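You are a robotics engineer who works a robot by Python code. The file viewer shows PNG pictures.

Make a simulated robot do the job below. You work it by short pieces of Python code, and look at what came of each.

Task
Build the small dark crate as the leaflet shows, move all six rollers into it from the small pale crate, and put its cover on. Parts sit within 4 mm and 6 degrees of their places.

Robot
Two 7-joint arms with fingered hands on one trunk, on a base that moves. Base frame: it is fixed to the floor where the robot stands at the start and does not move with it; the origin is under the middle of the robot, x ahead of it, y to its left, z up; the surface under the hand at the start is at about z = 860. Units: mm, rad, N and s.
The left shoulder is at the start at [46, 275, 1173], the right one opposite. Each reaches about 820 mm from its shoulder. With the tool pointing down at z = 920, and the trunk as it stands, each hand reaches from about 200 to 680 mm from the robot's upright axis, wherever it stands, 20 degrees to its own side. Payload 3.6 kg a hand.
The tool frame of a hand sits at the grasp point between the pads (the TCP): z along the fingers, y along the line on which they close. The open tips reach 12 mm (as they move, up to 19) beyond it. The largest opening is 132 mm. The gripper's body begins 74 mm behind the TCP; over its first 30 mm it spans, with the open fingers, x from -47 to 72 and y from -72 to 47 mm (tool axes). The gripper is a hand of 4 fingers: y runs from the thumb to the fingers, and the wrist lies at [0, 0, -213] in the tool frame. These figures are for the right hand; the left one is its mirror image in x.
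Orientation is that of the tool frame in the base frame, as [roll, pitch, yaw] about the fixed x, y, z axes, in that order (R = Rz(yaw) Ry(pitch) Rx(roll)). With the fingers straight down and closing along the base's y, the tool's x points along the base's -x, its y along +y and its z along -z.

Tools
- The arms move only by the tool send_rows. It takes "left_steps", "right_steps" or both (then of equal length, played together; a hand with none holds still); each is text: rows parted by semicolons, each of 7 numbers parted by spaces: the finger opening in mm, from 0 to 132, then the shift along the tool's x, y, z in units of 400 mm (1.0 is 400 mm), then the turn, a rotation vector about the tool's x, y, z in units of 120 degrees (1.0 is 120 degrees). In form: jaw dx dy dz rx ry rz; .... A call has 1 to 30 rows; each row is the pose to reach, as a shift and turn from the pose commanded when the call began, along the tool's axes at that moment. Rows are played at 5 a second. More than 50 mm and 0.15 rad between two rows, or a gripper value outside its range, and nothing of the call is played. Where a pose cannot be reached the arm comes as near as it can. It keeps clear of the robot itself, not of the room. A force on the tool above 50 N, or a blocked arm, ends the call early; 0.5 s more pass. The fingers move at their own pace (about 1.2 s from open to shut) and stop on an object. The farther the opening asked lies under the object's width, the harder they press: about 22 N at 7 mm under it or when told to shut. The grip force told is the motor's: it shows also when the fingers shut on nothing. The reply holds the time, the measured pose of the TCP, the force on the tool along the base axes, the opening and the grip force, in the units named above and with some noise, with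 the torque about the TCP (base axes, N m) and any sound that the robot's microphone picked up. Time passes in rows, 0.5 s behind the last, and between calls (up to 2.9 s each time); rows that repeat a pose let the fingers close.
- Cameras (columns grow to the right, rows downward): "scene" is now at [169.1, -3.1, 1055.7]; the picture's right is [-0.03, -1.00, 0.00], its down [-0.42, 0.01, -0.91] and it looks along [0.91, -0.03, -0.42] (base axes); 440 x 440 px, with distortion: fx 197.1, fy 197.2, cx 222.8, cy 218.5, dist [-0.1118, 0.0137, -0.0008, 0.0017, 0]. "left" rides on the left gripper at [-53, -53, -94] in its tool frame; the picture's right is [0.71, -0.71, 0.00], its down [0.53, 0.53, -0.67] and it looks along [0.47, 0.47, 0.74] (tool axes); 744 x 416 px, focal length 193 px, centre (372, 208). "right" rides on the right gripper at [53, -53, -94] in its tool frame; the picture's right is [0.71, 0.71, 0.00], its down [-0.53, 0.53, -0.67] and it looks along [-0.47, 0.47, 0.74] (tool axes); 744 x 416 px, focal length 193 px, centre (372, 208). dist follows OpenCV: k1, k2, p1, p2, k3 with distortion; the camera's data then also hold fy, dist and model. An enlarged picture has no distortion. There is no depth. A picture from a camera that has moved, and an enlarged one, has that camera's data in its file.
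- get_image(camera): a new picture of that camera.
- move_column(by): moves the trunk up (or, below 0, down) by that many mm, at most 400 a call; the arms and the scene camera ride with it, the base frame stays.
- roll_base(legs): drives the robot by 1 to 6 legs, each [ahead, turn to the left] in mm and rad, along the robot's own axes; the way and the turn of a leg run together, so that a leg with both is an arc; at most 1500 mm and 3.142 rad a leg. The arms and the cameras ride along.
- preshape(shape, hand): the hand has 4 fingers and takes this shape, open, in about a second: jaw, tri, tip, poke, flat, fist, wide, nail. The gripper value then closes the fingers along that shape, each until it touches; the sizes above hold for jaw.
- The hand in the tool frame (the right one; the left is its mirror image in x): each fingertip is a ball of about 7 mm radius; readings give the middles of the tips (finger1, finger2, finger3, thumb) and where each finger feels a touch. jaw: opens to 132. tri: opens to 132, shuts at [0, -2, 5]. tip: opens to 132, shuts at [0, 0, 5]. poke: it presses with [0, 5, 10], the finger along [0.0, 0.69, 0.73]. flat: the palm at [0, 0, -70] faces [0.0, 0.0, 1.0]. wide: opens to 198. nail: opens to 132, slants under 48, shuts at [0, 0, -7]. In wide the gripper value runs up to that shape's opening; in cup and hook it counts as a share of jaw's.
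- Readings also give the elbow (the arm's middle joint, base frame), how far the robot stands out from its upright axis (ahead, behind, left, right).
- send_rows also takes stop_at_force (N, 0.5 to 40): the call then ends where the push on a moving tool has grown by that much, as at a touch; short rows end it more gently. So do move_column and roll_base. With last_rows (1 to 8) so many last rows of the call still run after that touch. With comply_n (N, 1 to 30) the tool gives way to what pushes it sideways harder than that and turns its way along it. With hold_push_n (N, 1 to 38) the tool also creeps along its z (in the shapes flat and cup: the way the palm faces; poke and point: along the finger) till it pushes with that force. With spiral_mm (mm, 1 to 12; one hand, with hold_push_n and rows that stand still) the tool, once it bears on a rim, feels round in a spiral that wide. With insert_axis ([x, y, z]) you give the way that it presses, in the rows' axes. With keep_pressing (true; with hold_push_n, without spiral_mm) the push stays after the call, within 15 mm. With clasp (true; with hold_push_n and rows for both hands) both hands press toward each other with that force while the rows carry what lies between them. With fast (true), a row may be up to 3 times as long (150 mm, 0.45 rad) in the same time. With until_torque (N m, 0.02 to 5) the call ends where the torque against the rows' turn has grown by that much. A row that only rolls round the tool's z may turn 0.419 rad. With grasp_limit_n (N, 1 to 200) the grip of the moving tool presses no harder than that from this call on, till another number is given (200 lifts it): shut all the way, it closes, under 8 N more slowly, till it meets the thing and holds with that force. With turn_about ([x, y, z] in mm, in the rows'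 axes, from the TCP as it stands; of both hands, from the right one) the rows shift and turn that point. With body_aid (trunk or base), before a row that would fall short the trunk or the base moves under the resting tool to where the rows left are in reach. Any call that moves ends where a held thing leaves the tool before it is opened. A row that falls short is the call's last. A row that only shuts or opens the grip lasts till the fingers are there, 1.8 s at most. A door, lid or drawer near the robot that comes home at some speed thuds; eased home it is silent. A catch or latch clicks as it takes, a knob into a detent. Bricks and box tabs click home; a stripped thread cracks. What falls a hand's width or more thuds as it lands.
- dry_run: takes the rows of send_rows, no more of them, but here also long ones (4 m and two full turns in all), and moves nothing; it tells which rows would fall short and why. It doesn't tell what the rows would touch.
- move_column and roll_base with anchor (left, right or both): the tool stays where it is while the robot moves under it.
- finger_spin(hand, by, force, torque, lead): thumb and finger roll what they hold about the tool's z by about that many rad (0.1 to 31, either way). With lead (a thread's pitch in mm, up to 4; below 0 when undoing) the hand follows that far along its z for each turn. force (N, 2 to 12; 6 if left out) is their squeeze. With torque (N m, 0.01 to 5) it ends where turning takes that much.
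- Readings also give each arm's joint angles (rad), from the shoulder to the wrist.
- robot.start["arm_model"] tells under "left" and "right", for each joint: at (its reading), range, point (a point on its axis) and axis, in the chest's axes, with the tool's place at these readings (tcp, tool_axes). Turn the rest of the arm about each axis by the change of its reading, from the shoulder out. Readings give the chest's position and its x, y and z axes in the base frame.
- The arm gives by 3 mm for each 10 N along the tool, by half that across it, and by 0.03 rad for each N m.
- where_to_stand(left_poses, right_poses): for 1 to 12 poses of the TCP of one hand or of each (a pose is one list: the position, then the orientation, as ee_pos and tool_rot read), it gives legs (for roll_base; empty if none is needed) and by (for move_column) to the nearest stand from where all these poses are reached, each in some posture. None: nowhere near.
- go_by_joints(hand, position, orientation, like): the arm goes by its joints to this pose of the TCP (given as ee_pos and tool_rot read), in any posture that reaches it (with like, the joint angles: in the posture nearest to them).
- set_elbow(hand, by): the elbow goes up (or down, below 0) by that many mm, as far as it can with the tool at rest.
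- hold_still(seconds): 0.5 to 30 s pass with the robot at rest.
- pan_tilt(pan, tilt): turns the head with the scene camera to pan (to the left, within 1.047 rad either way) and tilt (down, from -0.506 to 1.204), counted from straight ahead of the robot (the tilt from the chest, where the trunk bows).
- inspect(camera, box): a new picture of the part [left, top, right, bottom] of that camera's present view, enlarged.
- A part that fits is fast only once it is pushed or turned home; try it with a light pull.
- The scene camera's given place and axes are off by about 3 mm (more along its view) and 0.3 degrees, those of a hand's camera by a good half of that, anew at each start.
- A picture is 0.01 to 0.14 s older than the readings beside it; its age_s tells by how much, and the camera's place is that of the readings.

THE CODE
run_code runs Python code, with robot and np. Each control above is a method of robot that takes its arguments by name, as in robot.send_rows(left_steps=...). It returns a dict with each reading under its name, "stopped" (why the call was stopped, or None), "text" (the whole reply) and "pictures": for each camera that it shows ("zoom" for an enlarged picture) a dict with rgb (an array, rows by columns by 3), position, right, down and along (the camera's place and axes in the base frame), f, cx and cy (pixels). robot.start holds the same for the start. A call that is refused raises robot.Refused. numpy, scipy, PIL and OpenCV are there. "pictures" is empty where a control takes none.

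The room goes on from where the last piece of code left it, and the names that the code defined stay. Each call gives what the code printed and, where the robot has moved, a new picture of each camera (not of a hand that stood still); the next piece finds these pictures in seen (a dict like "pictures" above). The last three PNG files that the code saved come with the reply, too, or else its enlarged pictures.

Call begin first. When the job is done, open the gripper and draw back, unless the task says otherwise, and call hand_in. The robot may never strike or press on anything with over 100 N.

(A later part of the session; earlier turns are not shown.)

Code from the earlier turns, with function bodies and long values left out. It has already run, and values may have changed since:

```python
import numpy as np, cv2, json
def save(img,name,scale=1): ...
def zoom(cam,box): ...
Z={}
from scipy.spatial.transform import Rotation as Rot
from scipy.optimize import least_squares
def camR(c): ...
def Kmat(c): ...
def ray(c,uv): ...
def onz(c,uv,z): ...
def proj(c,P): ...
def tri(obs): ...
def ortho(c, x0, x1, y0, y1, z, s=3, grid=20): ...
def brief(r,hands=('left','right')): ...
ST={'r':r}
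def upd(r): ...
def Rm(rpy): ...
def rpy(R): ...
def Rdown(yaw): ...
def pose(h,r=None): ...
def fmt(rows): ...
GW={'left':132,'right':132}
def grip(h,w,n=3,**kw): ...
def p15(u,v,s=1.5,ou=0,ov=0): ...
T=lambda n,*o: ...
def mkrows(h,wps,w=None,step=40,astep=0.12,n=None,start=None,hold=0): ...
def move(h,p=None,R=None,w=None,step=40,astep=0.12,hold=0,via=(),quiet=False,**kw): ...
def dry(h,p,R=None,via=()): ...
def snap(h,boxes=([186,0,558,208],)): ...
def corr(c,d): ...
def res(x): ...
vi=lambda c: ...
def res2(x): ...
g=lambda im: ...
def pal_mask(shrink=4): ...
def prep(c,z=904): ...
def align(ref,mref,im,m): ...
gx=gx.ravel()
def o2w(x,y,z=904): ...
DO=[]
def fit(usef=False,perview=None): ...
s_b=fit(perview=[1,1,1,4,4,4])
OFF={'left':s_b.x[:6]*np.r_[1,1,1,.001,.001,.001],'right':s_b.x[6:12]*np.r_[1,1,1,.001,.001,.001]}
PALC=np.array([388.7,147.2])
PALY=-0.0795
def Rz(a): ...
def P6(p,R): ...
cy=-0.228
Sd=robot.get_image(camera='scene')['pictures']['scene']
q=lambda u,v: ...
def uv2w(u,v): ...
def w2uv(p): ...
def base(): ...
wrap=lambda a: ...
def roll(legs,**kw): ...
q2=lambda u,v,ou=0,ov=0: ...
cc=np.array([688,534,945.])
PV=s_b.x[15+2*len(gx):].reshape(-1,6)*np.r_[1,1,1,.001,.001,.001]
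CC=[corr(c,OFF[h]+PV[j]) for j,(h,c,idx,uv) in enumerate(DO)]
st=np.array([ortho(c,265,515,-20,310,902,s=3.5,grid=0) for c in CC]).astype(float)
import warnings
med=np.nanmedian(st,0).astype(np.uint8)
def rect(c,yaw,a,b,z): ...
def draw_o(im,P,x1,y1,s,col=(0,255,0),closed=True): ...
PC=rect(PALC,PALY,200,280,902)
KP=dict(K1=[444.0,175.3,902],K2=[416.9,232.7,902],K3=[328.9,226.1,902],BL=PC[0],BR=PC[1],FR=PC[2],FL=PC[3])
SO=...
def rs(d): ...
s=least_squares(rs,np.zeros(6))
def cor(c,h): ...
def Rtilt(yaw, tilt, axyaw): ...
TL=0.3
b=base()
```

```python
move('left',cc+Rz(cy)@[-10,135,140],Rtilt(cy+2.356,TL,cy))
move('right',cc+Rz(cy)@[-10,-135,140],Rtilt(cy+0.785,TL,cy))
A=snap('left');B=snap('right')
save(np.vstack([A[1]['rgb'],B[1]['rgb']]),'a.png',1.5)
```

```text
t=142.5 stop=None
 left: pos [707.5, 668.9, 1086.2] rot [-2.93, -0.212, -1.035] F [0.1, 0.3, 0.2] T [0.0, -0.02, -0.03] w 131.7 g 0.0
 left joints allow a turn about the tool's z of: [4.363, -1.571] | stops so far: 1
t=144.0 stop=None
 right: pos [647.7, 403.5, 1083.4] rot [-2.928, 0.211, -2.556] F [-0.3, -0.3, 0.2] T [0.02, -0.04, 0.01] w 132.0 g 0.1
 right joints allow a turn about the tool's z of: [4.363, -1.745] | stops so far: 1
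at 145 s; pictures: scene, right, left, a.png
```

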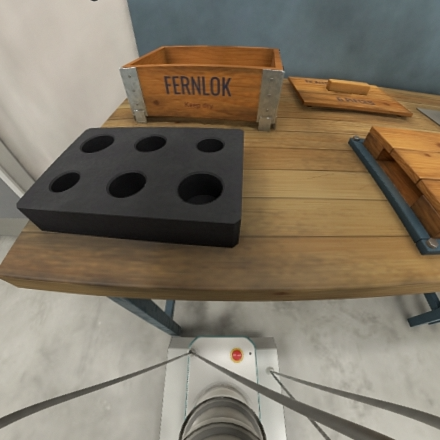

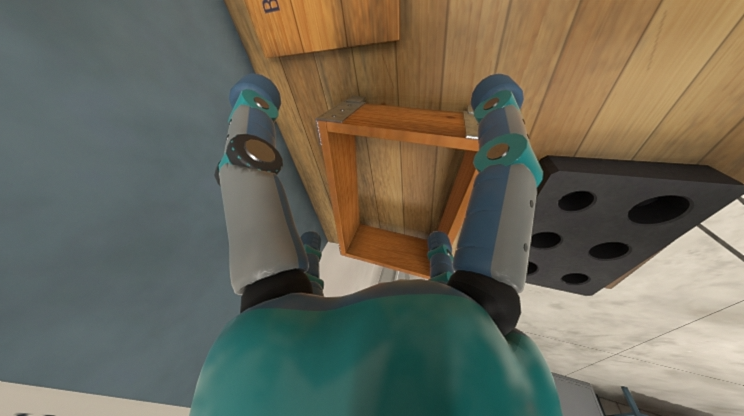

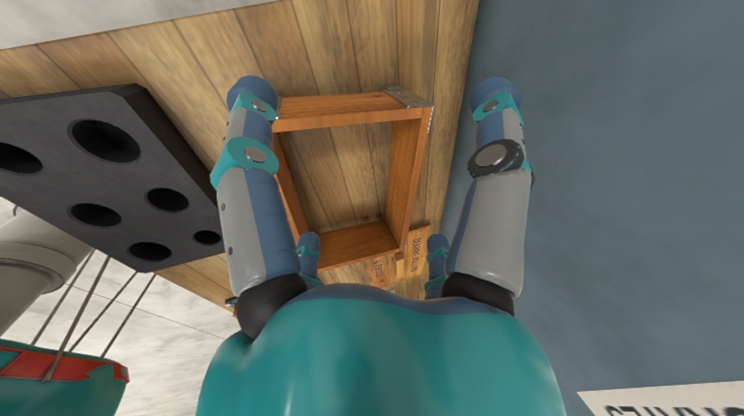

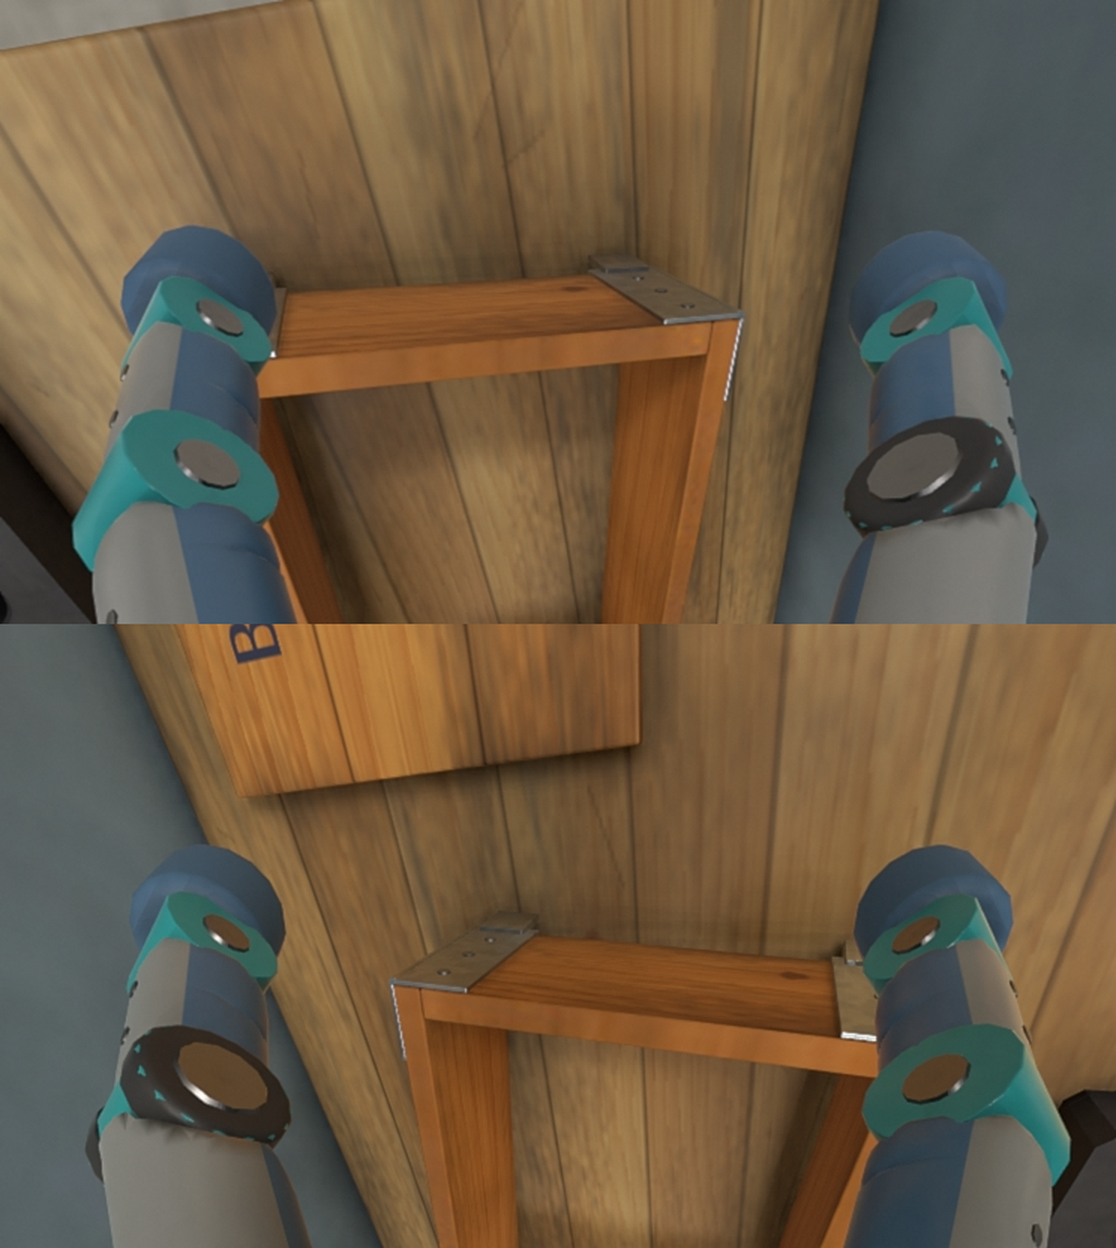

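```python
def fitbox(obs,x0,free=(0,1,2,3)):
    # obs: (cam, local xyz, uv) ; x=(cx,cy,yaw,z)
    x0=np.array(x0,float)
    def full(v): x=x0.copy();x[list(free)]=v;return x
    def f(v):
        x=full(v);out=[]
        for c,l,uv in obs:
            P=np.r_[x[:2],x[3]]+Rz(x[2])@np.array(l,float);o,d=ray(c,uv);e=np.cross(P-o,d);out+=list(e)
        return np.array(out)
    s=least_squares(f,x0[list(free)],loss='soft_l1',f_scale=1.5);x=full(s.x)
    print('fit',x[:2],round(x[2],4),round(x[3],1),'res',np.linalg.norm(s.fun.reshape(-1,3),axis=1));return x
def overlay(c,polys,scale=1.5,col=(0,255,0)):
    im=cv2.resize(np.ascontiguousarray(c['rgb']),None,fx=scale,fy=scale,interpolation=cv2.INTER_CUBIC)
    for k,P in enumerate(polys):
        P=np.array(P,float);cl=col[k] if isinstance(col,list) else col
        Q=np.concatenate([np.linspace(P[i],P[(i+1)%len(P)],12) for i in range(len(P))])
        ok=((Q-np.array(c['position']))@camR(c)[2])>20
        uv=(proj(c,Q)+.5)*scale-.5
        for i in range(len(Q)-1):
            if ok[i] and ok[i+1] and np.abs(uv[i:i+2]).max()<5000: cv2.line(im,tuple((uv[i]*16).astype(int)),tuple((uv[i+1]*16).astype(int)),cl,1,cv2.LINE_AA,4)
    return im
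Lz,Rz_=cor(A[1],'left'),cor(B[1],'right');c2=cor(Z['col2'],'scene')
obs=[(Lz,(88,128,0),p15(706,354)),(Lz,(100,140,0),p15(738,321)),(Rz_,(88,-128,0),p15(426,395)),(Rz_,(100,-140,0),p15(395,364)),
(cor(B[0],'right'),(88,128,0),(345,254)),(cor(A[0],'left'),(88,-128,0),(400,247))]
for l,uv in (((100,140,0),(229,204)),((100,-140,0),(769,247)),((-100,-140,0),(755,504)),((-100,140,0),(83,439)),((88,128,0),(243,218)),((88,-128,0),(745,257)),((-88,-128,0),(729,485)),((-88,128,0),(117,424))): obs.append((c2,l,q2(*uv)))
COL=fitbox(obs,[688,534,-0.228,963])
polys=[rect(COL,COL[2],200,280,COL[3]),rect(COL,COL[2],176,256,COL[3]),rect(COL,COL[2],200,280,COL[3]-90)]
save(np.vstack([overlay(Lz,polys),overlay(Rz_,polys)]),'a.png')
c3=cor(zoom('scene',[110,0,290,180]),'scene')
save(np.hstack([overlay(c2,polys,2),overlay(c3,polys,2)]),'b.png')
```

```text
fit [689.48 543.83] -0.2299 961.7 res [2.39 3.33 2.76 1.91 1.29 1.11 1.08 1.48 2.25 0.2  1.79 1.09 0.5  1.4 ]
at 145 s; pictures: a.png, b.png
```

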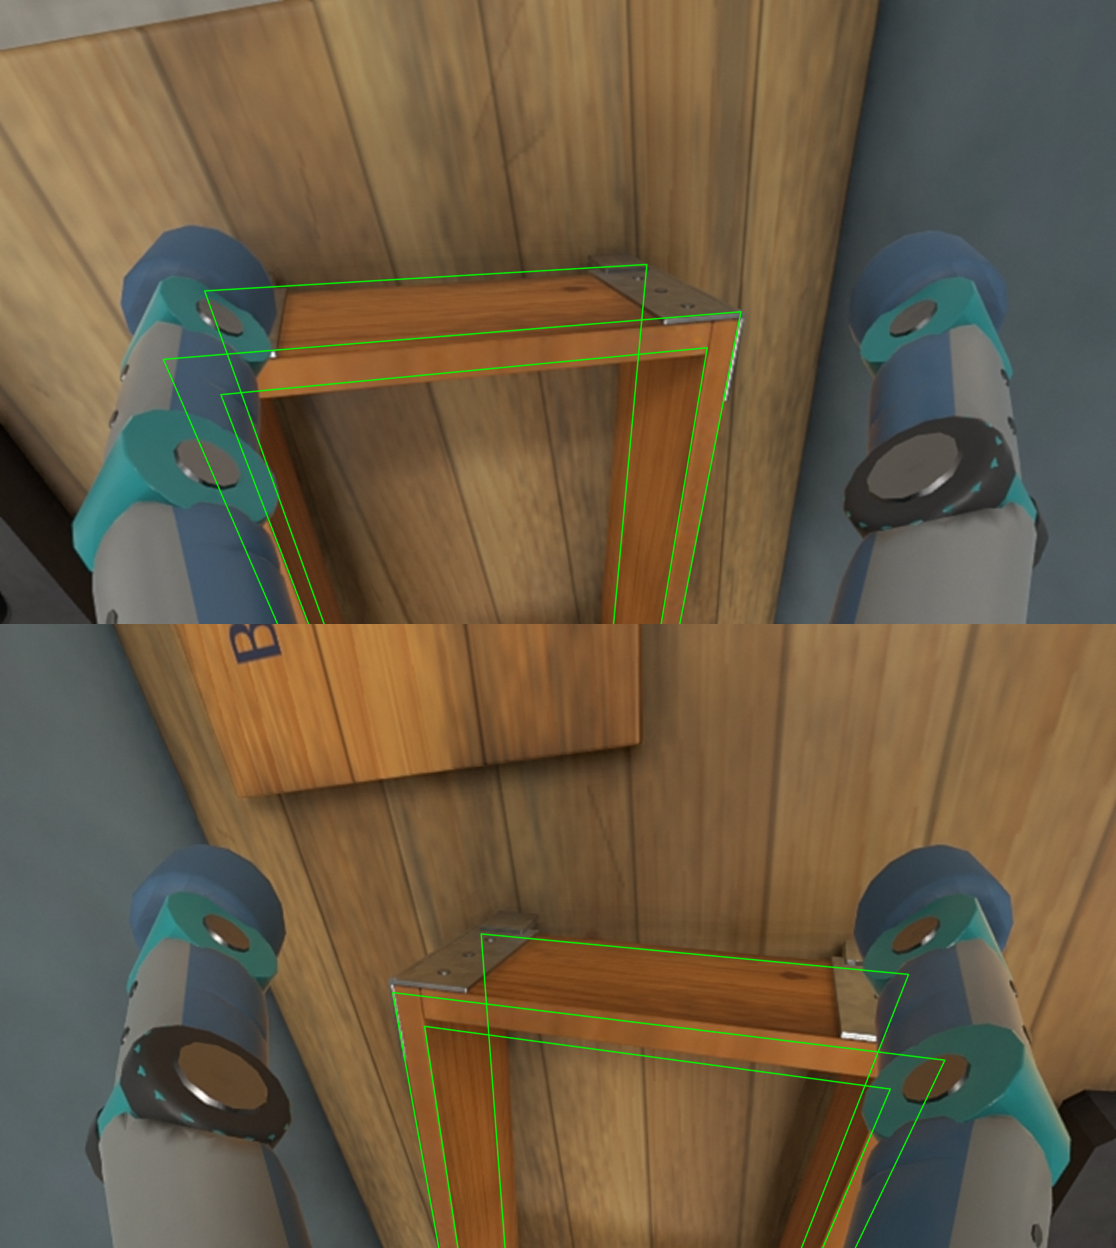

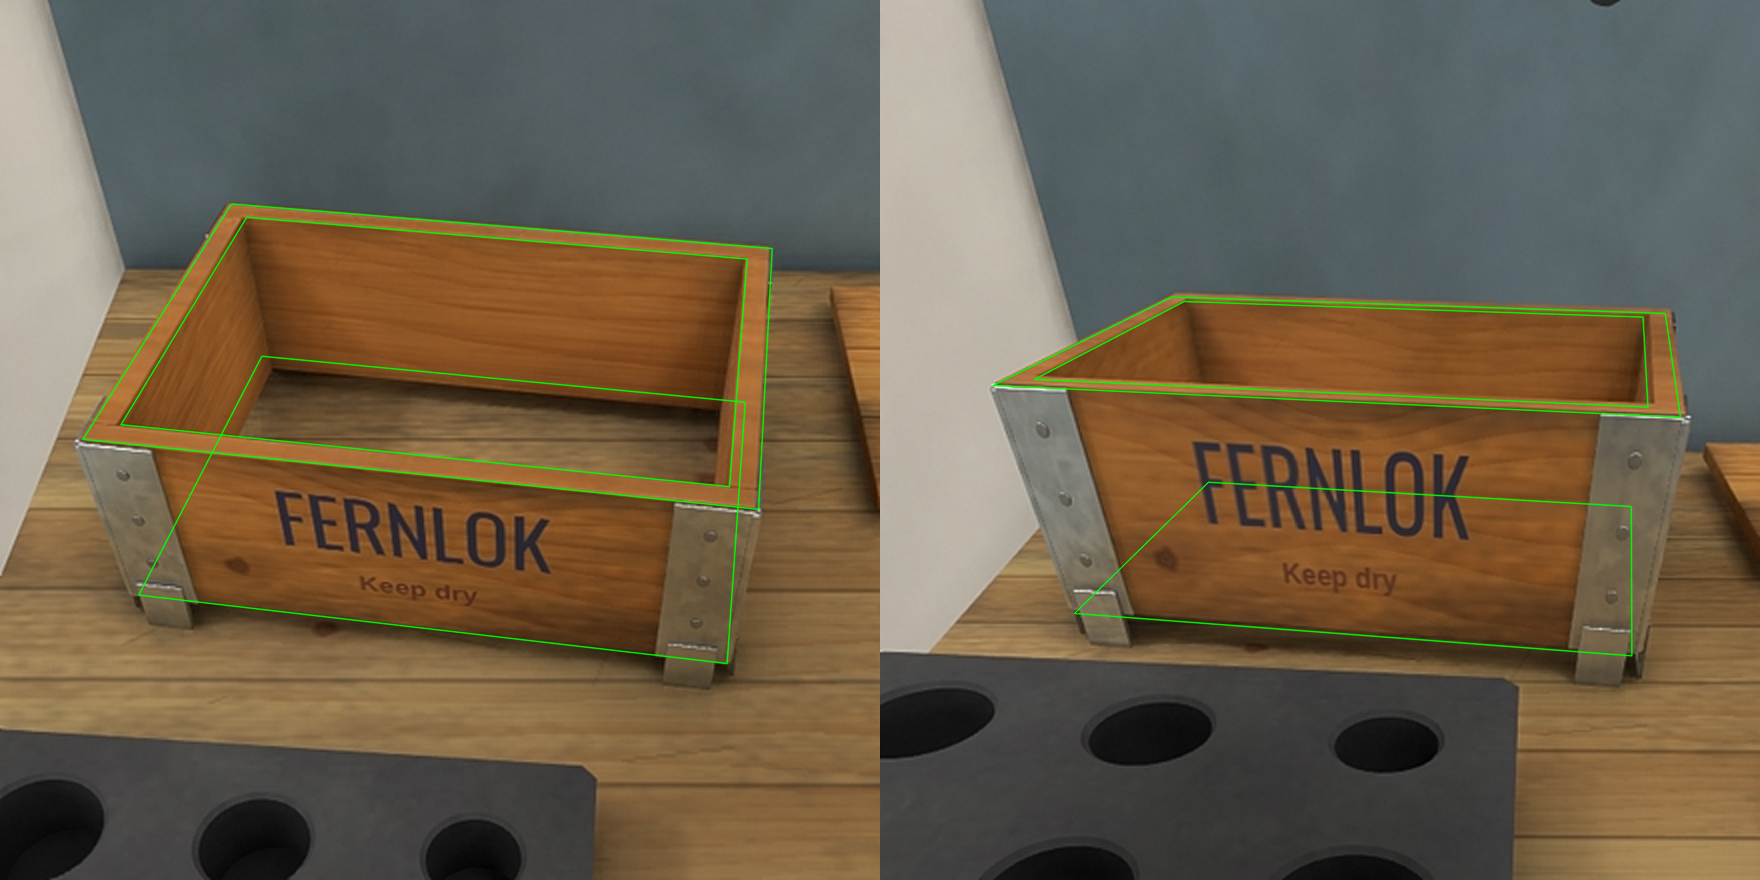

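```python
COL=np.array([689.5,541.3,-0.230,962.]);cy=COL[2]
cc=np.r_[COL[:2],COL[3]]
RL=Rtilt(cy+3*np.pi/4,TL,cy);RR=Rtilt(cy+np.pi/4,TL,cy)
def move2(pL,RL,pR,RR,w=None,step=30,hold=0,**kw):
    (l0,L0),(r0,R0)=pose('left'),pose('right')
    RL=L0 if RL is None else RL;RR=R0 if RR is None else RR
    if w is not None: GW['left']=GW['right']=w
    n=max(len(mkrows('left',[(pL,RL)],step=step)),len(mkrows('right',[(pR,RR)],step=step)))
    r=upd(robot.send_rows(left_steps=fmt(mkrows('left',[(pL,RL)],n=[n],hold=hold)),right_steps=fmt(mkrows('right',[(pR,RR)],n=[n],hold=hold)),**kw));brief(r);return r
move2(cc+Rz(cy)@[-1.5,134,35],RL,cc+Rz(cy)@[-1.5,-134,35],RR,w=60,hold=2)
A=snap('left',([250,60,500,200],));B=snap('right',([250,60,500,200],))
polys=[rect(COL,COL[2],200,280,COL[3]),rect(COL,COL[2],176,256,COL[3])]
save(np.vstack([overlay(cor(A[0],'left'),polys),overlay(cor(B[0],'right'),polys)]),'a.png')
```

```text
t=146.7 stop=None
 left: pos [719.9, 674.6, 996.7] rot [-2.926, -0.211, -1.038] F [0.5, -0.4, 0.0] T [0.06, 0.0, 0.03] w 60.0 g 0.1
 right: pos [658.2, 413.2, 996.1] rot [-2.922, 0.205, -2.565] F [0.1, -0.7, -0.7] T [0.01, 0.01, -0.06] w 60.3 g 0.0
 left joints allow a turn about the tool's z of: [4.363, -1.571] | right joints allow a turn about the tool's z of: [4.363, -1.745] | stops so far: 1
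at 148 s; pictures: scene, right, left, a.png
```

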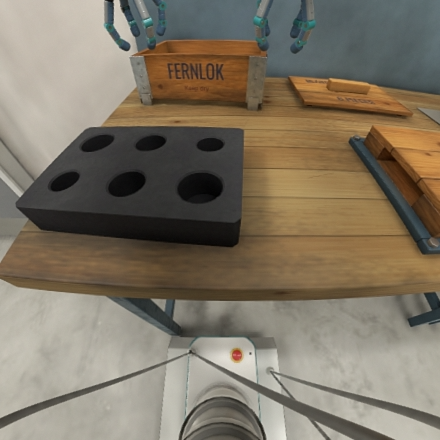

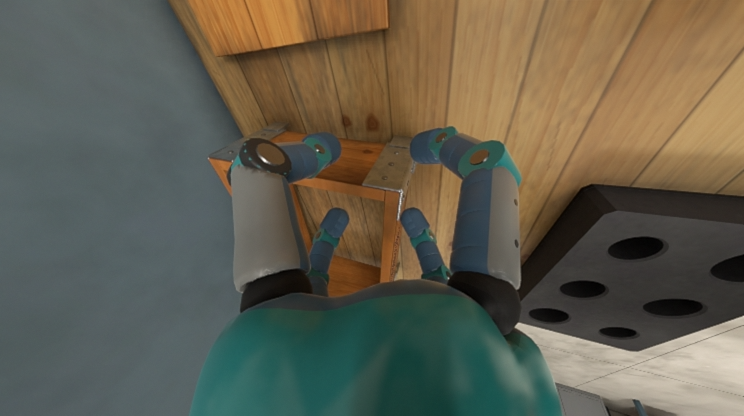

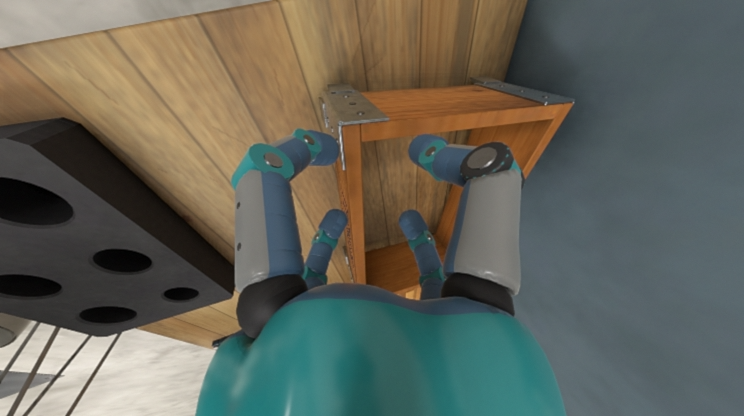

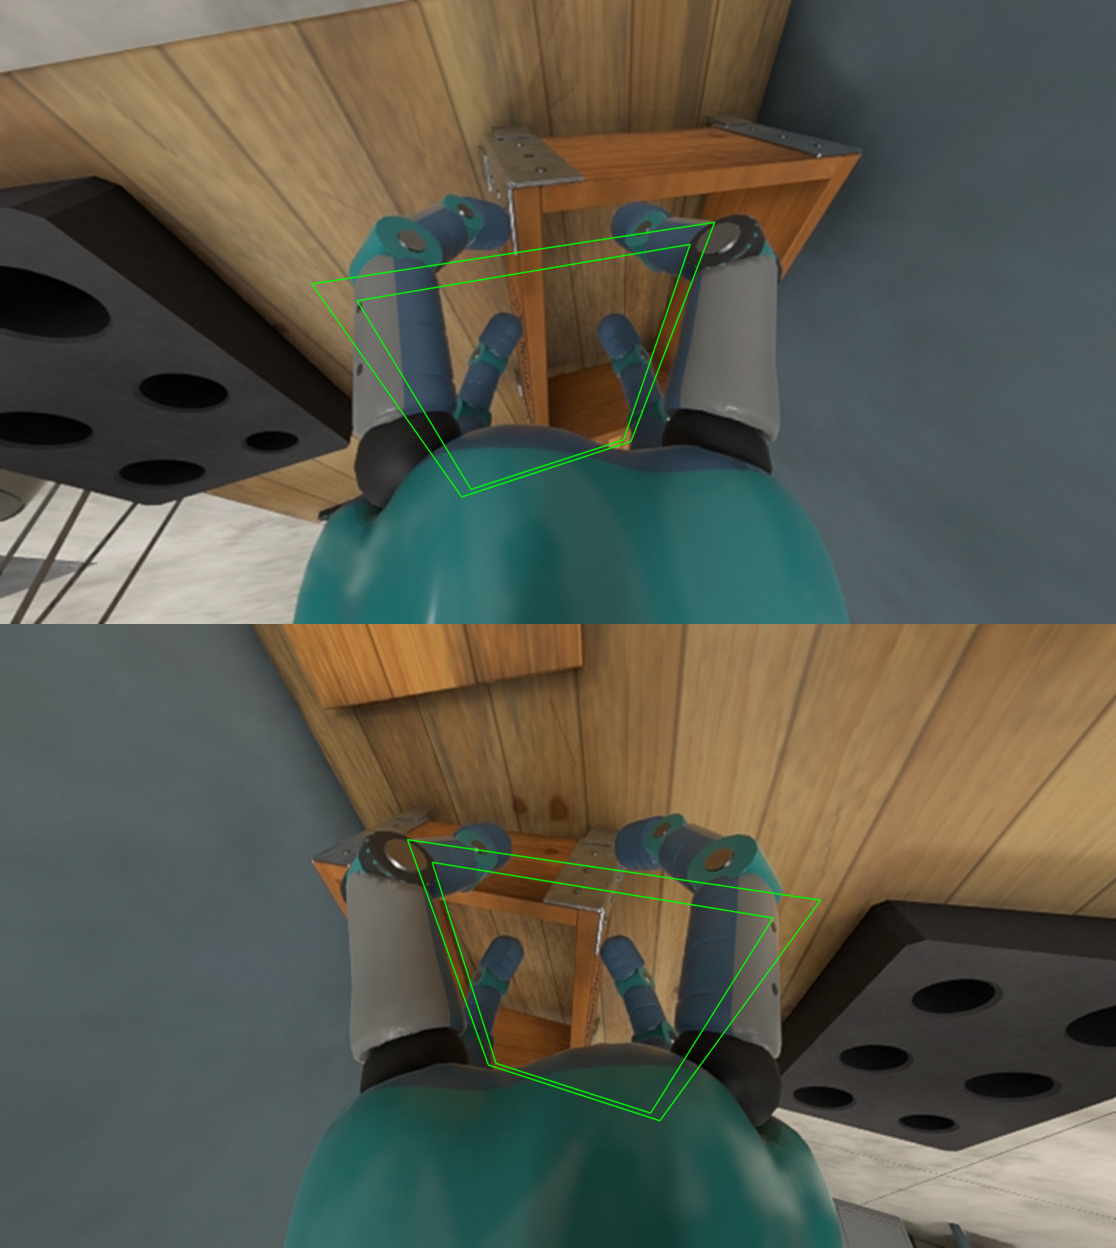

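```python
print(ST['r']['text'])
move2(cc+Rz(cy)@[10,134,130],RL,cc+Rz(cy)@[10,-134,130],RR,w=132,hold=2)
A=snap('left',([240,30,520,190],));B=snap('right',([240,50,520,210],))
c3=cor(zoom('scene',[110,0,290,180]),'scene')
save(np.vstack([A[1]['rgb'],B[1]['rgb']]),'a.png',1.5);save(c3['rgb'],'b.png',2)
```

```text
time: 147.7
left_ee_pos: [720.0, 674.7, 997.0]
left_tool_rot: [-2.926, -0.213, -1.038]
left_force: [-0.6, 0.6, 0.0]
left_mean force: [0.04, -0.03, -0.3]
left_wrist_torque: [0.03, 0.02, 0.02]
left_width: 60.1
left_grasp_force: 0.0
left_shape: jaw
left_fingertips: [[-37.5, 0.1, 5.1], [-0.1, 35.8, 4.8], [36.2, -0.6, 5.0], [0.3, -36.8, 4.7]]
left_joint angles: [1.56, 0.602, -1.358, 1.021, -1.642, 1.276, 1.377]
left_elbow: [433.1, 876.5, 1212.4]
right_ee_pos: [658.2, 413.0, 996.3]
right_tool_rot: [-2.922, 0.205, -2.565]
right_force: [-0.4, -0.9, 0.4]
right_mean force: [-0.18, -0.22, 0.19]
right_wrist_torque: [0.03, 0.0, 0.0]
right_width: 59.9
right_grasp_force: 0.1
right_shape: jaw
right_fingertips: [[36.3, -0.2, 4.8], [0.1, 36.1, 4.7], [-36.1, -0.5, 4.5], [-0.3, -35.8, 4.8]]
right_joint angles: [1.55, 0.518, -1.285, 1.18, 1.323, -1.445, -1.21]
right_elbow: [393.7, 223.6, 1204.8]
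trunk travel left (down, up): [-455.0, 221.0]
robot x, y, heading: [62.2, 559.0, -0.068]
stands out: [697.0, 257.0, 408.0, 380.0]
chest position: [66.6, 559.8, 1176.3]
chest axes: [[0.9974, -0.0683, -0.0213], [0.0684, 0.9977, 0.0], [0.0212, -0.0014, 0.9998]]
head pan, tilt: [-0.002, 0.901]
stops so far: 1
t=149.5 stop=None
 left: pos [728.6, 667.4, 1091.1] rot [-2.926, -0.211, -1.038] F [-0.9, -0.3, -0.7] T [0.03, 0.01, 0.02] w 131.7 g 0.1
 right: pos [670.2, 406.9, 1092.8] rot [-2.929, 0.211, -2.567] F [0.1, 1.2, 1.2] T [0.02, -0.02, 0.02] w 132.0 g 0.0
 left joints allow a turn about the tool's z of: [4.189, -1.745] | right joints allow a turn about the tool's z of: [4.363, -1.571] | stops so far: 1
at 150 s; pictures: scene, right, left, a.png, b.png
```

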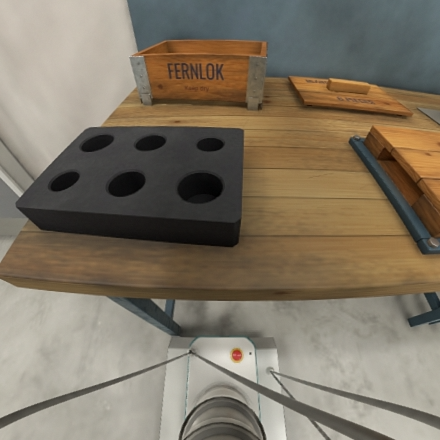

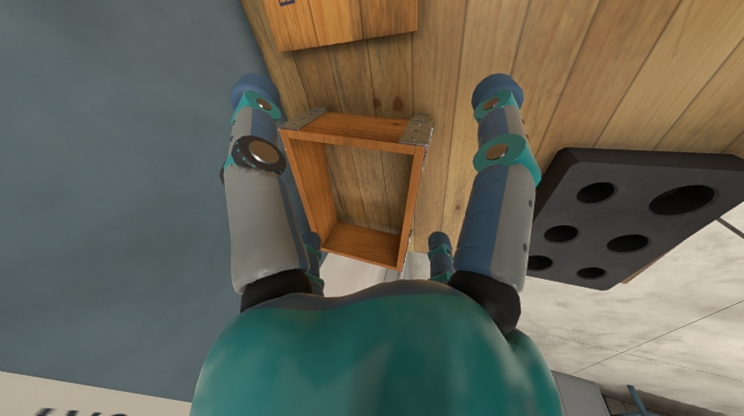

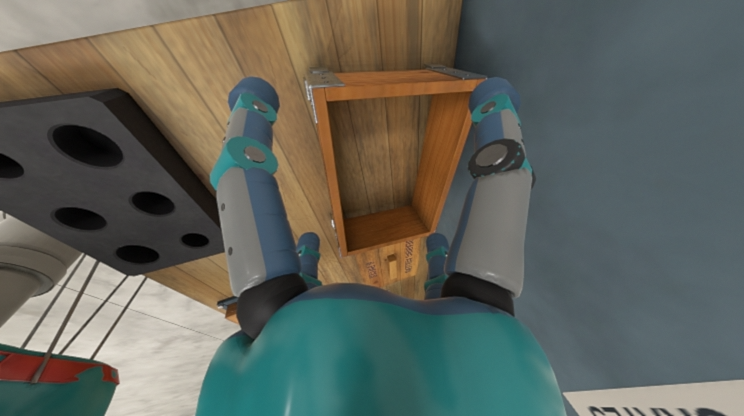

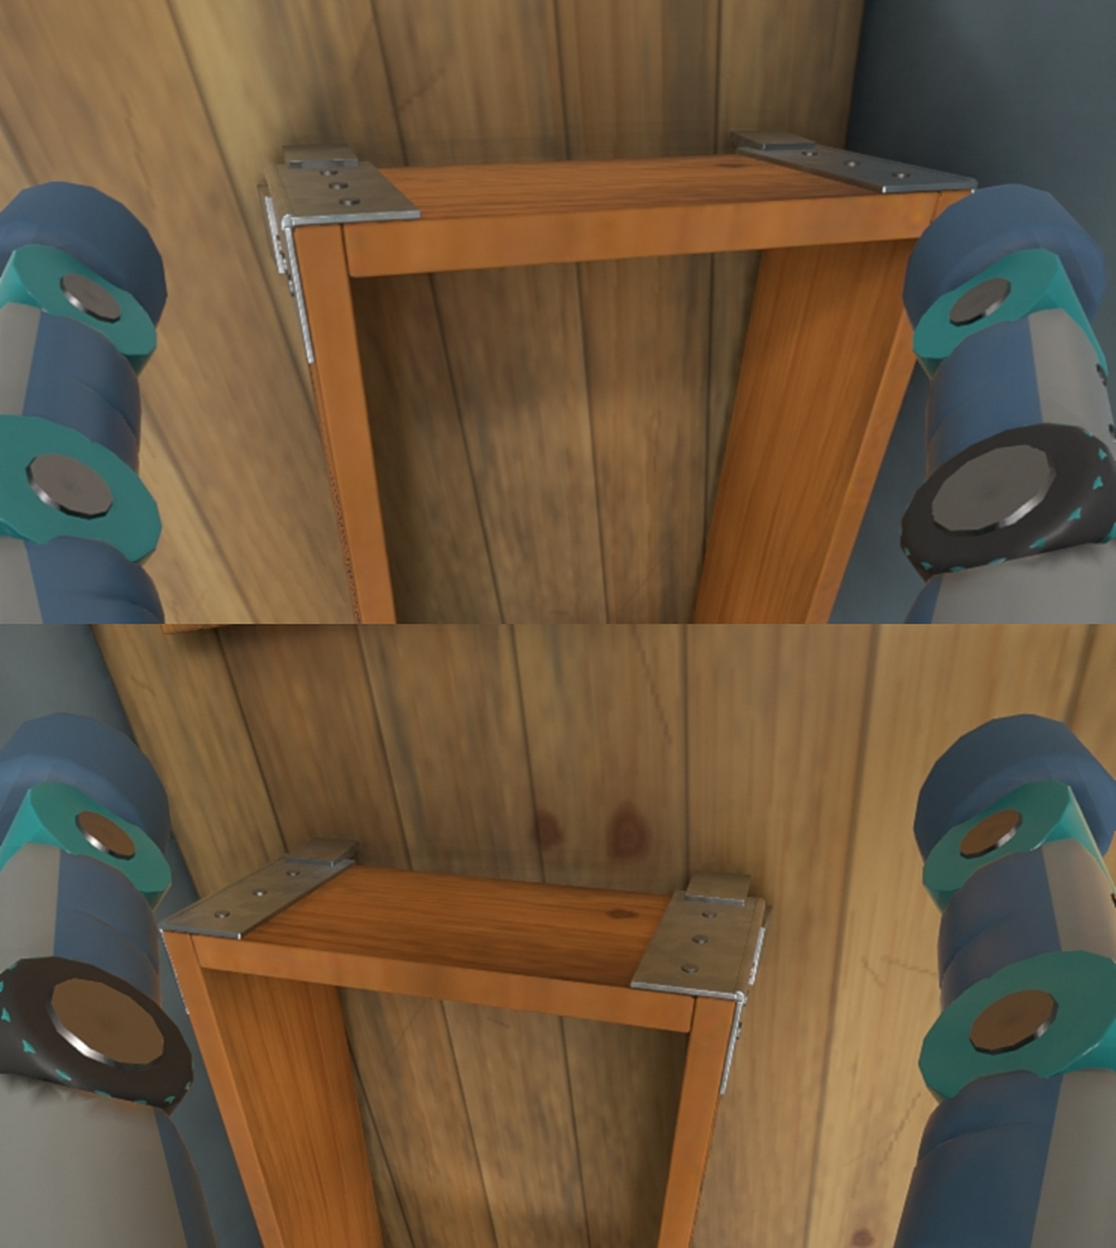

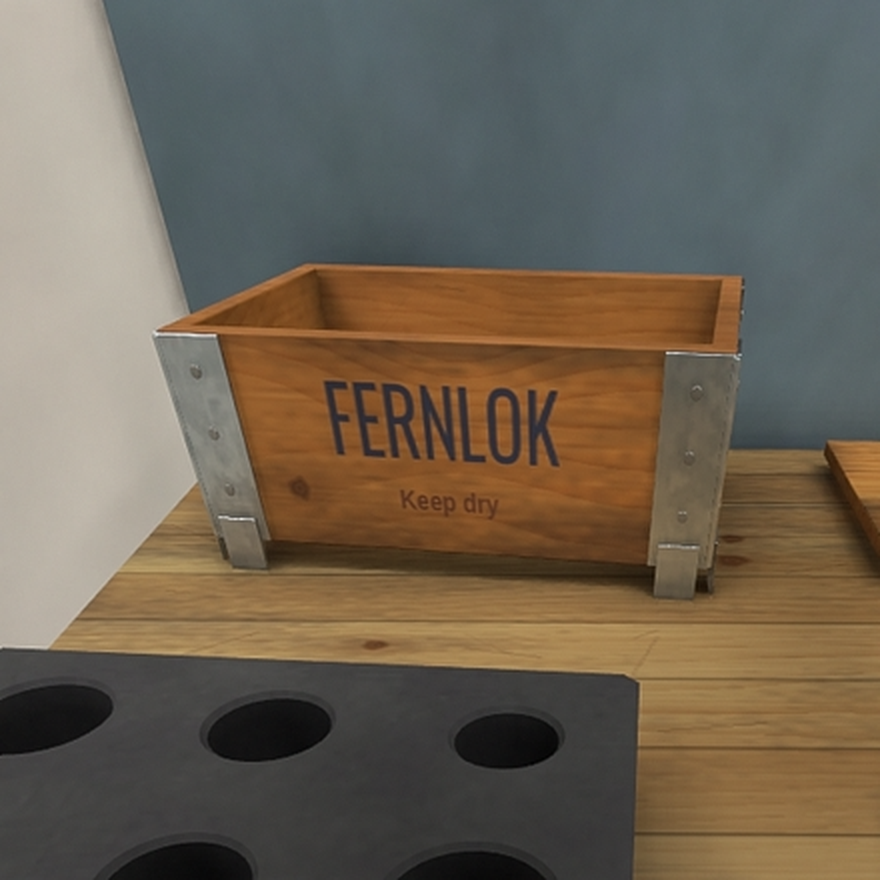

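```python
Lz,Rz_=cor(A[1],'left'),cor(B[1],'right')
obs=[(Lz,(-88,128,0),p15(350,277)),(Lz,(-100,140,0),p15(293,225)),(Lz,(88,140,0),p15(939,192)),(Rz_,(88,-128,0),p15(201,967,ov=624)),(Rz_,(100,-140,0),p15(166,933,ov=624)),(Rz_,(-88,-128,0),p15(689,1033,ov=624)),(Rz_,(-100,-140,0),p15(734,998,ov=624)),
(c3,(100,140,0),q2(306,264)),(c3,(100,-140,0),q2(742,277)),(c3,(-100,-140,0),q2(737,351)),(c3,(-100,140,0),q2(160,330))]
COL=fitbox(obs,[760,560,-0.228,963])
fitbox(obs[:7],[760,560,-0.228,962],free=(0,1,2))
cy=COL[2];cc=np.r_[COL[:2],COL[3]]
for tl in (0.4,0.5,0.6):
  print(tl)
  for h,s_,yl in (('left',1,2.356),('right',-1,0.785)):
    dry(h,cc+Rz(cy)@[0,s_*134,-22],Rtilt(cy+yl,tl,cy),via=[(cc+Rz(cy)@[0,s_*134,60],Rtilt(cy+yl,tl,cy))])
```

```text
fit [781.47 547.41] -0.23 962.6 res [0.7  0.71 0.4  0.38 1.85 0.4  1.33 0.88 0.6  0.9  1.12]
fit [781.53 547.7 ] -0.2284 962.0 res [0.32 0.42 0.68 0.31 1.5  0.22 1.1 ]
0.4
left hand would fall short: row 3, 4, 5 (row 3: the arm is stretched; short by 37.0 mm and 0.035 rad; no clear posture reaches the last pose from here; it does with the base 100.0 mm ahead and 0.0 to the left; it does with the tool turned by [-0.122, -0.506, 0.0] rad about the base axes; with body_aid the robot looks for a place from which the rows are in reach)
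left fingertips at the last pose, as now bent (base frame): [[781.0, 739.0, 916.0], [759.0, 639.0, 915.0], [850.0, 618.0, 955.0], [874.0, 717.0, 956.0]]
right hand would fall short: row 5 (row 5: the arm is stretched; short by 19.0 mm and 0.0 rad; another posture of the arm reaches the last pose; with body_aid the robot looks for a place from which the rows are in reach)
right fingertips at the last pose, as now bent (base frame): [[693.0, 378.0, 916.0], [716.0, 479.0, 916.0], [809.0, 457.0, 956.0], [786.0, 356.0, 955.0]]
0.5
left hand would fall short: row 5 (row 5: the arm is stretched; short by 41.0 mm and 0.0 rad; the last pose is in reach with the trunk moved by -50.0 mm; with body_aid the robot looks for a place from which the rows are in reach)
left fingertips at the last pose, as now bent (base frame): [[784.0, 739.0, 911.0], [761.0, 638.0, 910.0], [848.0, 618.0, 960.0], [872.0, 718.0, 961.0]]
every row is in reach
right fingertips at the last pose, as now bent (base frame): [[696.0, 378.0, 911.0], [719.0, 478.0, 912.0], [807.0, 458.0, 961.0], [784.0, 357.0, 960.0]]
0.6
every row is in reach
left fingertips at the last pose, as now bent (base frame): [[787.0, 738.0, 907.0], [764.0, 638.0, 906.0], [846.0, 619.0, 965.0], [870.0, 718.0, 965.0]]
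every row is in reach
right fingertips at the last pose, as now bent (base frame): [[699.0, 377.0, 907.0], [722.0, 477.0, 907.0], [805.0, 458.0, 966.0], [782.0, 357.0, 965.0]]
at 150 s; pictures: scene
```

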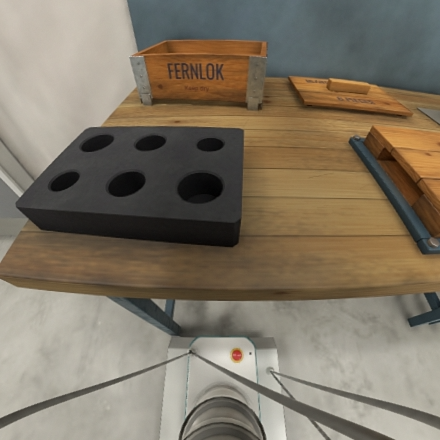

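```python
COL=np.array([781.5,547.6,-0.229,962.3]);cy=COL[2];cc=np.r_[COL[:2],COL[3]]
TL=0.6
r=upd(robot.move_column(by=-40));brief(r);print(r['chest position'],r['chest axes'])
RL=Rtilt(cy+3*np.pi/4,TL,cy);RR=Rtilt(cy+np.pi/4,TL,cy)
move2(cc+Rz(cy)@[-30,134,95],RL,cc+Rz(cy)@[-30,-134,95],RR,w=60,hold=2)
move2(cc+Rz(cy)@[-3,134,45],RL,cc+Rz(cy)@[-3,-134,45],RR,w=60,hold=2)
def loc(h,O=None):
    O=COL if O is None else O
    return Rz(-O[2])@(pose(h)[0]-np.r_[O[:2],O[3]])
A=snap('left',([250,60,500,200],));B=snap('right',([250,60,500,200],))
print(loc('left'),loc('right'))
polys=[rect(COL,COL[2],200,280,COL[3]),rect(COL,COL[2],176,256,COL[3])]
save(np.vstack([overlay(cor(A[0],'left'),polys),overlay(cor(B[0],'right'),polys)]),'a.png')
```

```text
t=151.6 stop=None
 left: pos [731.1, 668.4, 1052.5] rot [-2.924, -0.213, -1.038] F [0.7, 0.4, 0.7] T [0.02, -0.02, 0.0] w 131.7 g 0.1
 right: pos [667.2, 407.8, 1054.3] rot [-2.929, 0.211, -2.567] F [0.1, 0.5, 0.2] T [-0.04, -0.04, 0.0] w 132.0 g 0.1
 stops so far: 1
[68.5, 560.1, 1137.0] [[0.9971, -0.0683, -0.0332], [0.0683, 0.9977, 0.0], [0.0331, -0.0023, 0.9994]]
t=153.8 stop=None
 left: pos [781.1, 684.6, 1054.9] rot [-2.693, -0.401, -1.107] F [0.5, -0.7, -0.6] T [-0.02, -0.02, -0.01] w 58.5 g 0.1
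 right: pos [722.8, 423.3, 1055.4] rot [-2.693, 0.416, -2.49] F [-0.2, -0.4, -0.4] T [0.03, 0.01, 0.0] w 59.0 g 0.1
 left joints allow a turn about the tool's z of: [4.363, -1.571] | right joints allow a turn about the tool's z of: [4.887, -1.745] | stops so far: 1
t=154.8 stop=None
 left: pos [807.3, 677.2, 1009.0] rot [-2.69, -0.414, -1.109] F [-0.4, -0.1, 0.6] T [0.01, -0.01, 0.0] w 59.3 g 0.0
 right: pos [747.2, 417.4, 1008.0] rot [-2.689, 0.41, -2.485] F [-0.3, 0.9, 0.5] T [0.0, 0.02, 0.0] w 59.4 g 0.1
 left joints allow a turn about the tool's z of: [4.189, -1.745] | right joints allow a turn about the tool's z of: [4.887, -1.745] | stops so far: 1
[ -4.08 132.02  46.6 ] [  -3.56 -134.93   45.4 ]
at 156 s; pictures: scene, right, left, a.png
```

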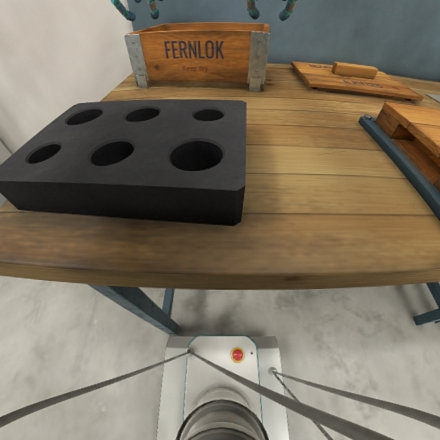

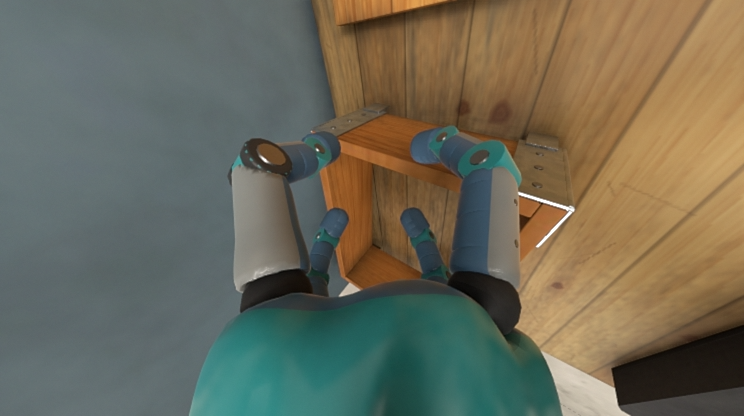

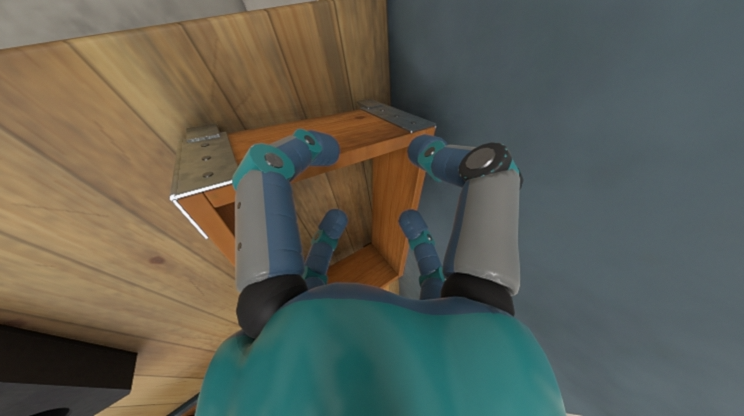

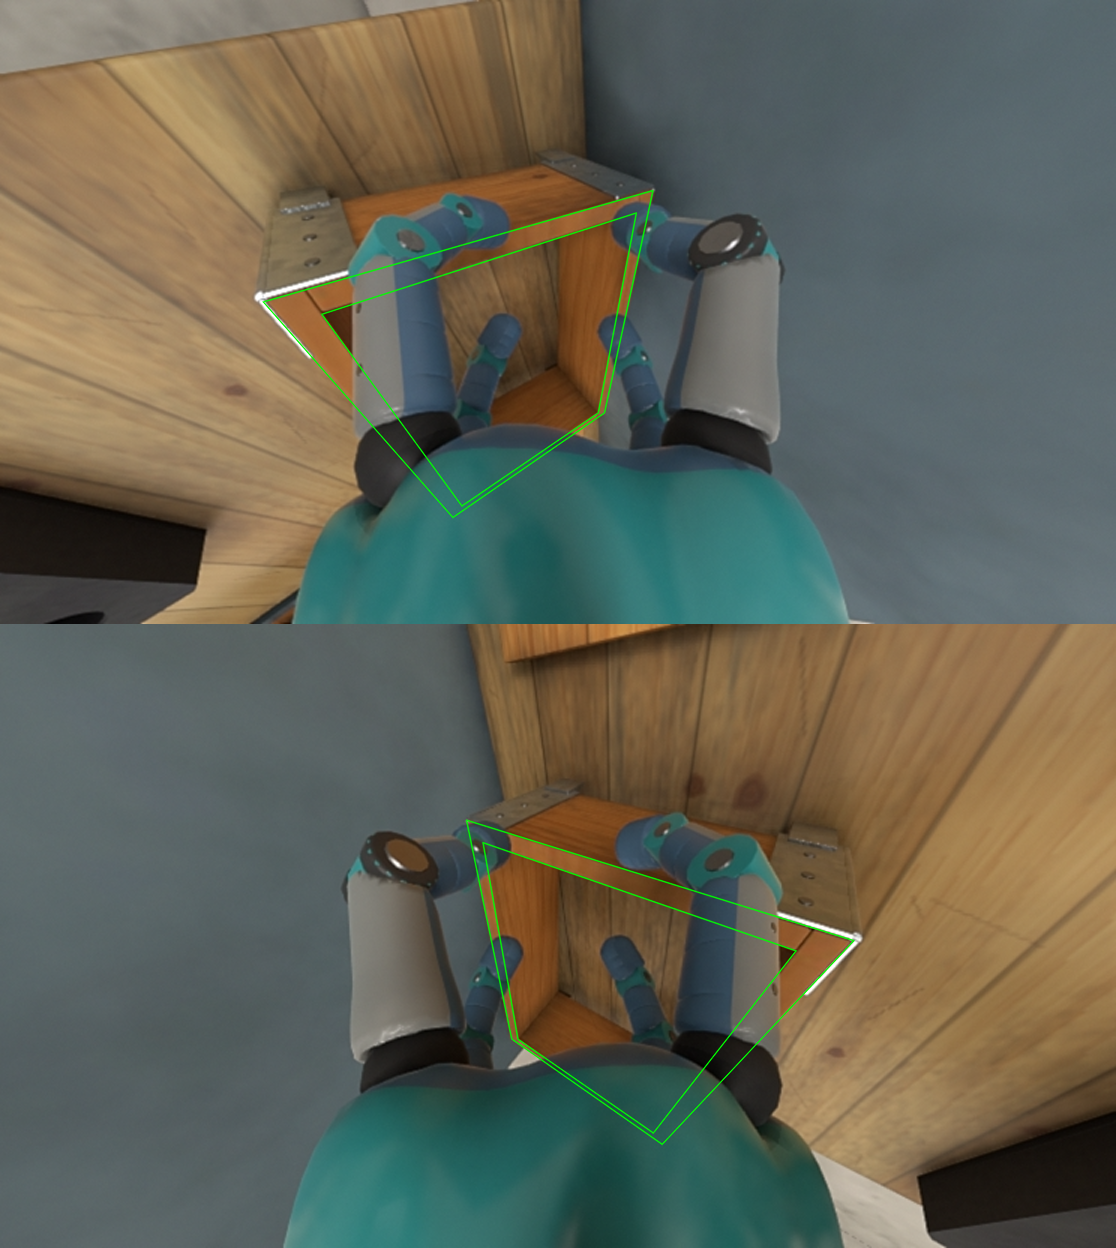

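```python
r=move2(cc+Rz(cy)@[-3,134,-20],RL,cc+Rz(cy)@[-3,-134,-20],RR,w=60,step=15,stop_at_force=6)
print(loc('left'),loc('right'))
```

```text
t=158.9 stop=None
 left: pos [810.6, 679.1, 941.3] rot [-2.69, -0.414, -1.109] F [-0.7, -0.1, -0.3] T [0.02, -0.01, -0.02] w 59.3 g 0.1
 right: pos [748.9, 419.5, 940.5] rot [-2.689, 0.41, -2.485] F [-0.1, 0.5, 0.4] T [-0.03, 0.02, 0.0] w 59.4 g 0.0
 left joints allow a turn about the tool's z of: [4.189, -1.745] | right joints allow a turn about the tool's z of: [4.712, -1.745] | stops so far: 1
[ -1.51 134.67 -21.  ] [  -2.67 -132.16  -21.8 ]
at 159 s; pictures: scene, right, left
```

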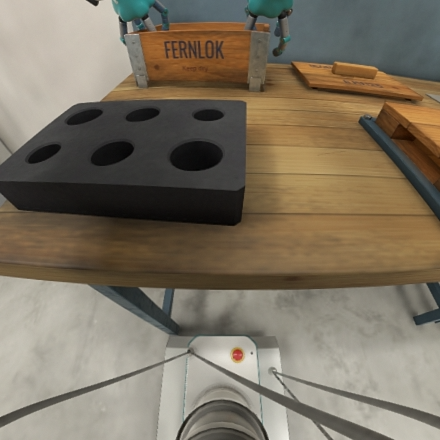

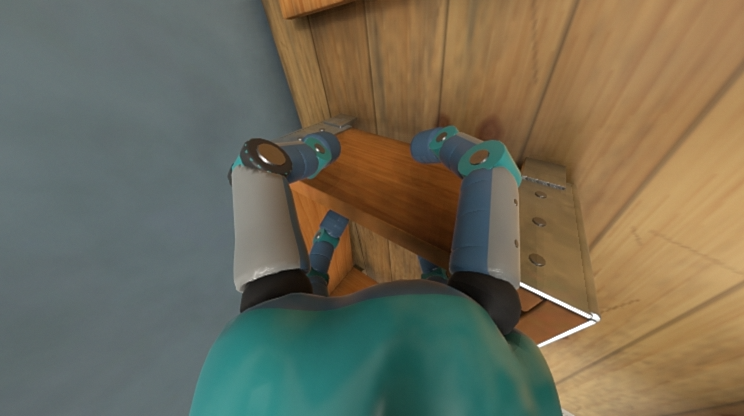

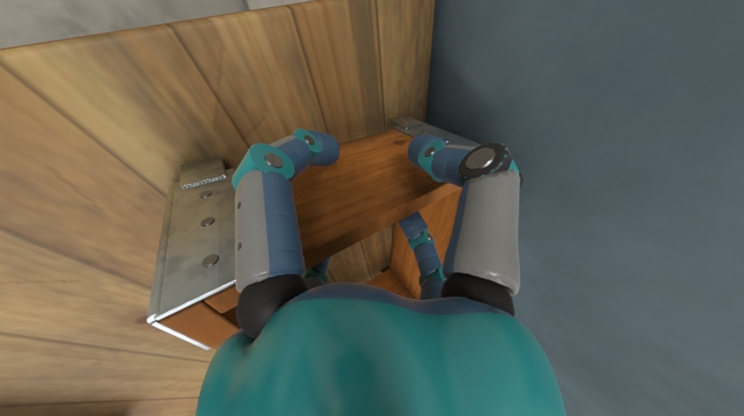

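```python
def grip2(w,n=4,**kw):
    GW['left']=GW['right']=w;rows=fmt([[w,0,0,0,0,0,0]]*n)
    return upd(robot.send_rows(left_steps=rows,right_steps=rows,**kw))
def tips(h):
    p,R=pose(h);return p+np.array(ST['r'][h+'_fingertips'])@R.T
r=grip2(34,2)
r=grip2(0,4);print(r['text'])
for h in('left','right'): print((tips(h)-cc)@Rz(cy))
```

```text
time: 162.9
left_ee_pos: [811.6, 679.6, 941.1]
left_tool_rot: [-2.692, -0.411, -1.11]
left_force: [-1.4, -0.6, -0.1]
left_mean force: [0.01, -0.11, 0.26]
left_wrist_torque: [-0.03, 0.04, -0.12]
left_width: 17.2
left_grasp_force: 22.0
left_shape: jaw
left_fingertips: [[-14.1, -0.1, 5.1], [1.2, 13.1, 5.1], [13.0, -0.4, 4.1], [0.1, -14.3, 4.2]]
left_touch: [[-12.4, 2.9, 7.4], [-3.2, 11.2, 7.0], [10.8, -2.6, 6.8], [2.7, -11.1, 3.9]]
left_joint angles: [1.517, 0.494, -1.37, 0.737, -1.766, 0.925, 1.255]
left_elbow: [441.1, 845.2, 1144.4]
right_ee_pos: [748.7, 419.3, 940.5]
right_tool_rot: [-2.693, 0.408, -2.49]
right_force: [0.2, -0.6, 0.6]
right_mean force: [0.43, -0.15, 0.13]
right_wrist_torque: [0.02, 0.01, 0.01]
right_width: 16.9
right_grasp_force: 22.3
right_shape: jaw
right_fingertips: [[13.5, 0.4, 5.3], [0.2, 14.2, 5.3], [-14.0, -0.3, 4.9], [-0.4, -13.4, 4.1]]
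right_touch: [[11.1, 2.7, 6.8], [3.1, 12.5, 7.4], [-10.5, -3.1, 7.6], [-2.0, -10.1, 4.3]]
right_joint angles: [1.421, 0.3, -1.021, 0.885, 0.777, -1.312, -1.339]
right_elbow: [400.2, 271.8, 1105.4]
left joints allow a turn about the tool's z of: [4.189, -1.745]
right joints allow a turn about the tool's z of: [4.712, -1.745]
trunk travel left (down, up): [-415.0, 261.0]
robot x, y, heading: [62.2, 559.0, -0.068]
stands out: [766.0, 259.0, 379.0, 350.0]
chest position: [68.9, 559.1, 1137.8]
chest axes: [[0.9971, -0.0683, -0.0342], [0.0683, 0.9977, 0.0], [0.0341, -0.0023, 0.9994]]
head pan, tilt: [-0.002, 0.901]
stops so far: 1
[[ -5.94 145.42 -31.  ]
 [ -4.73 125.27 -30.15]
 [  9.48 126.47 -19.23]
 [ 10.13 145.42 -18.93]]
[[  -7.96 -141.67  -31.7 ]
 [  -8.27 -122.51  -31.92]
 [   8.29 -122.7   -20.18]
 [   7.56 -141.58  -19.7 ]]
at 163 s; pictures: scene, right, left
```

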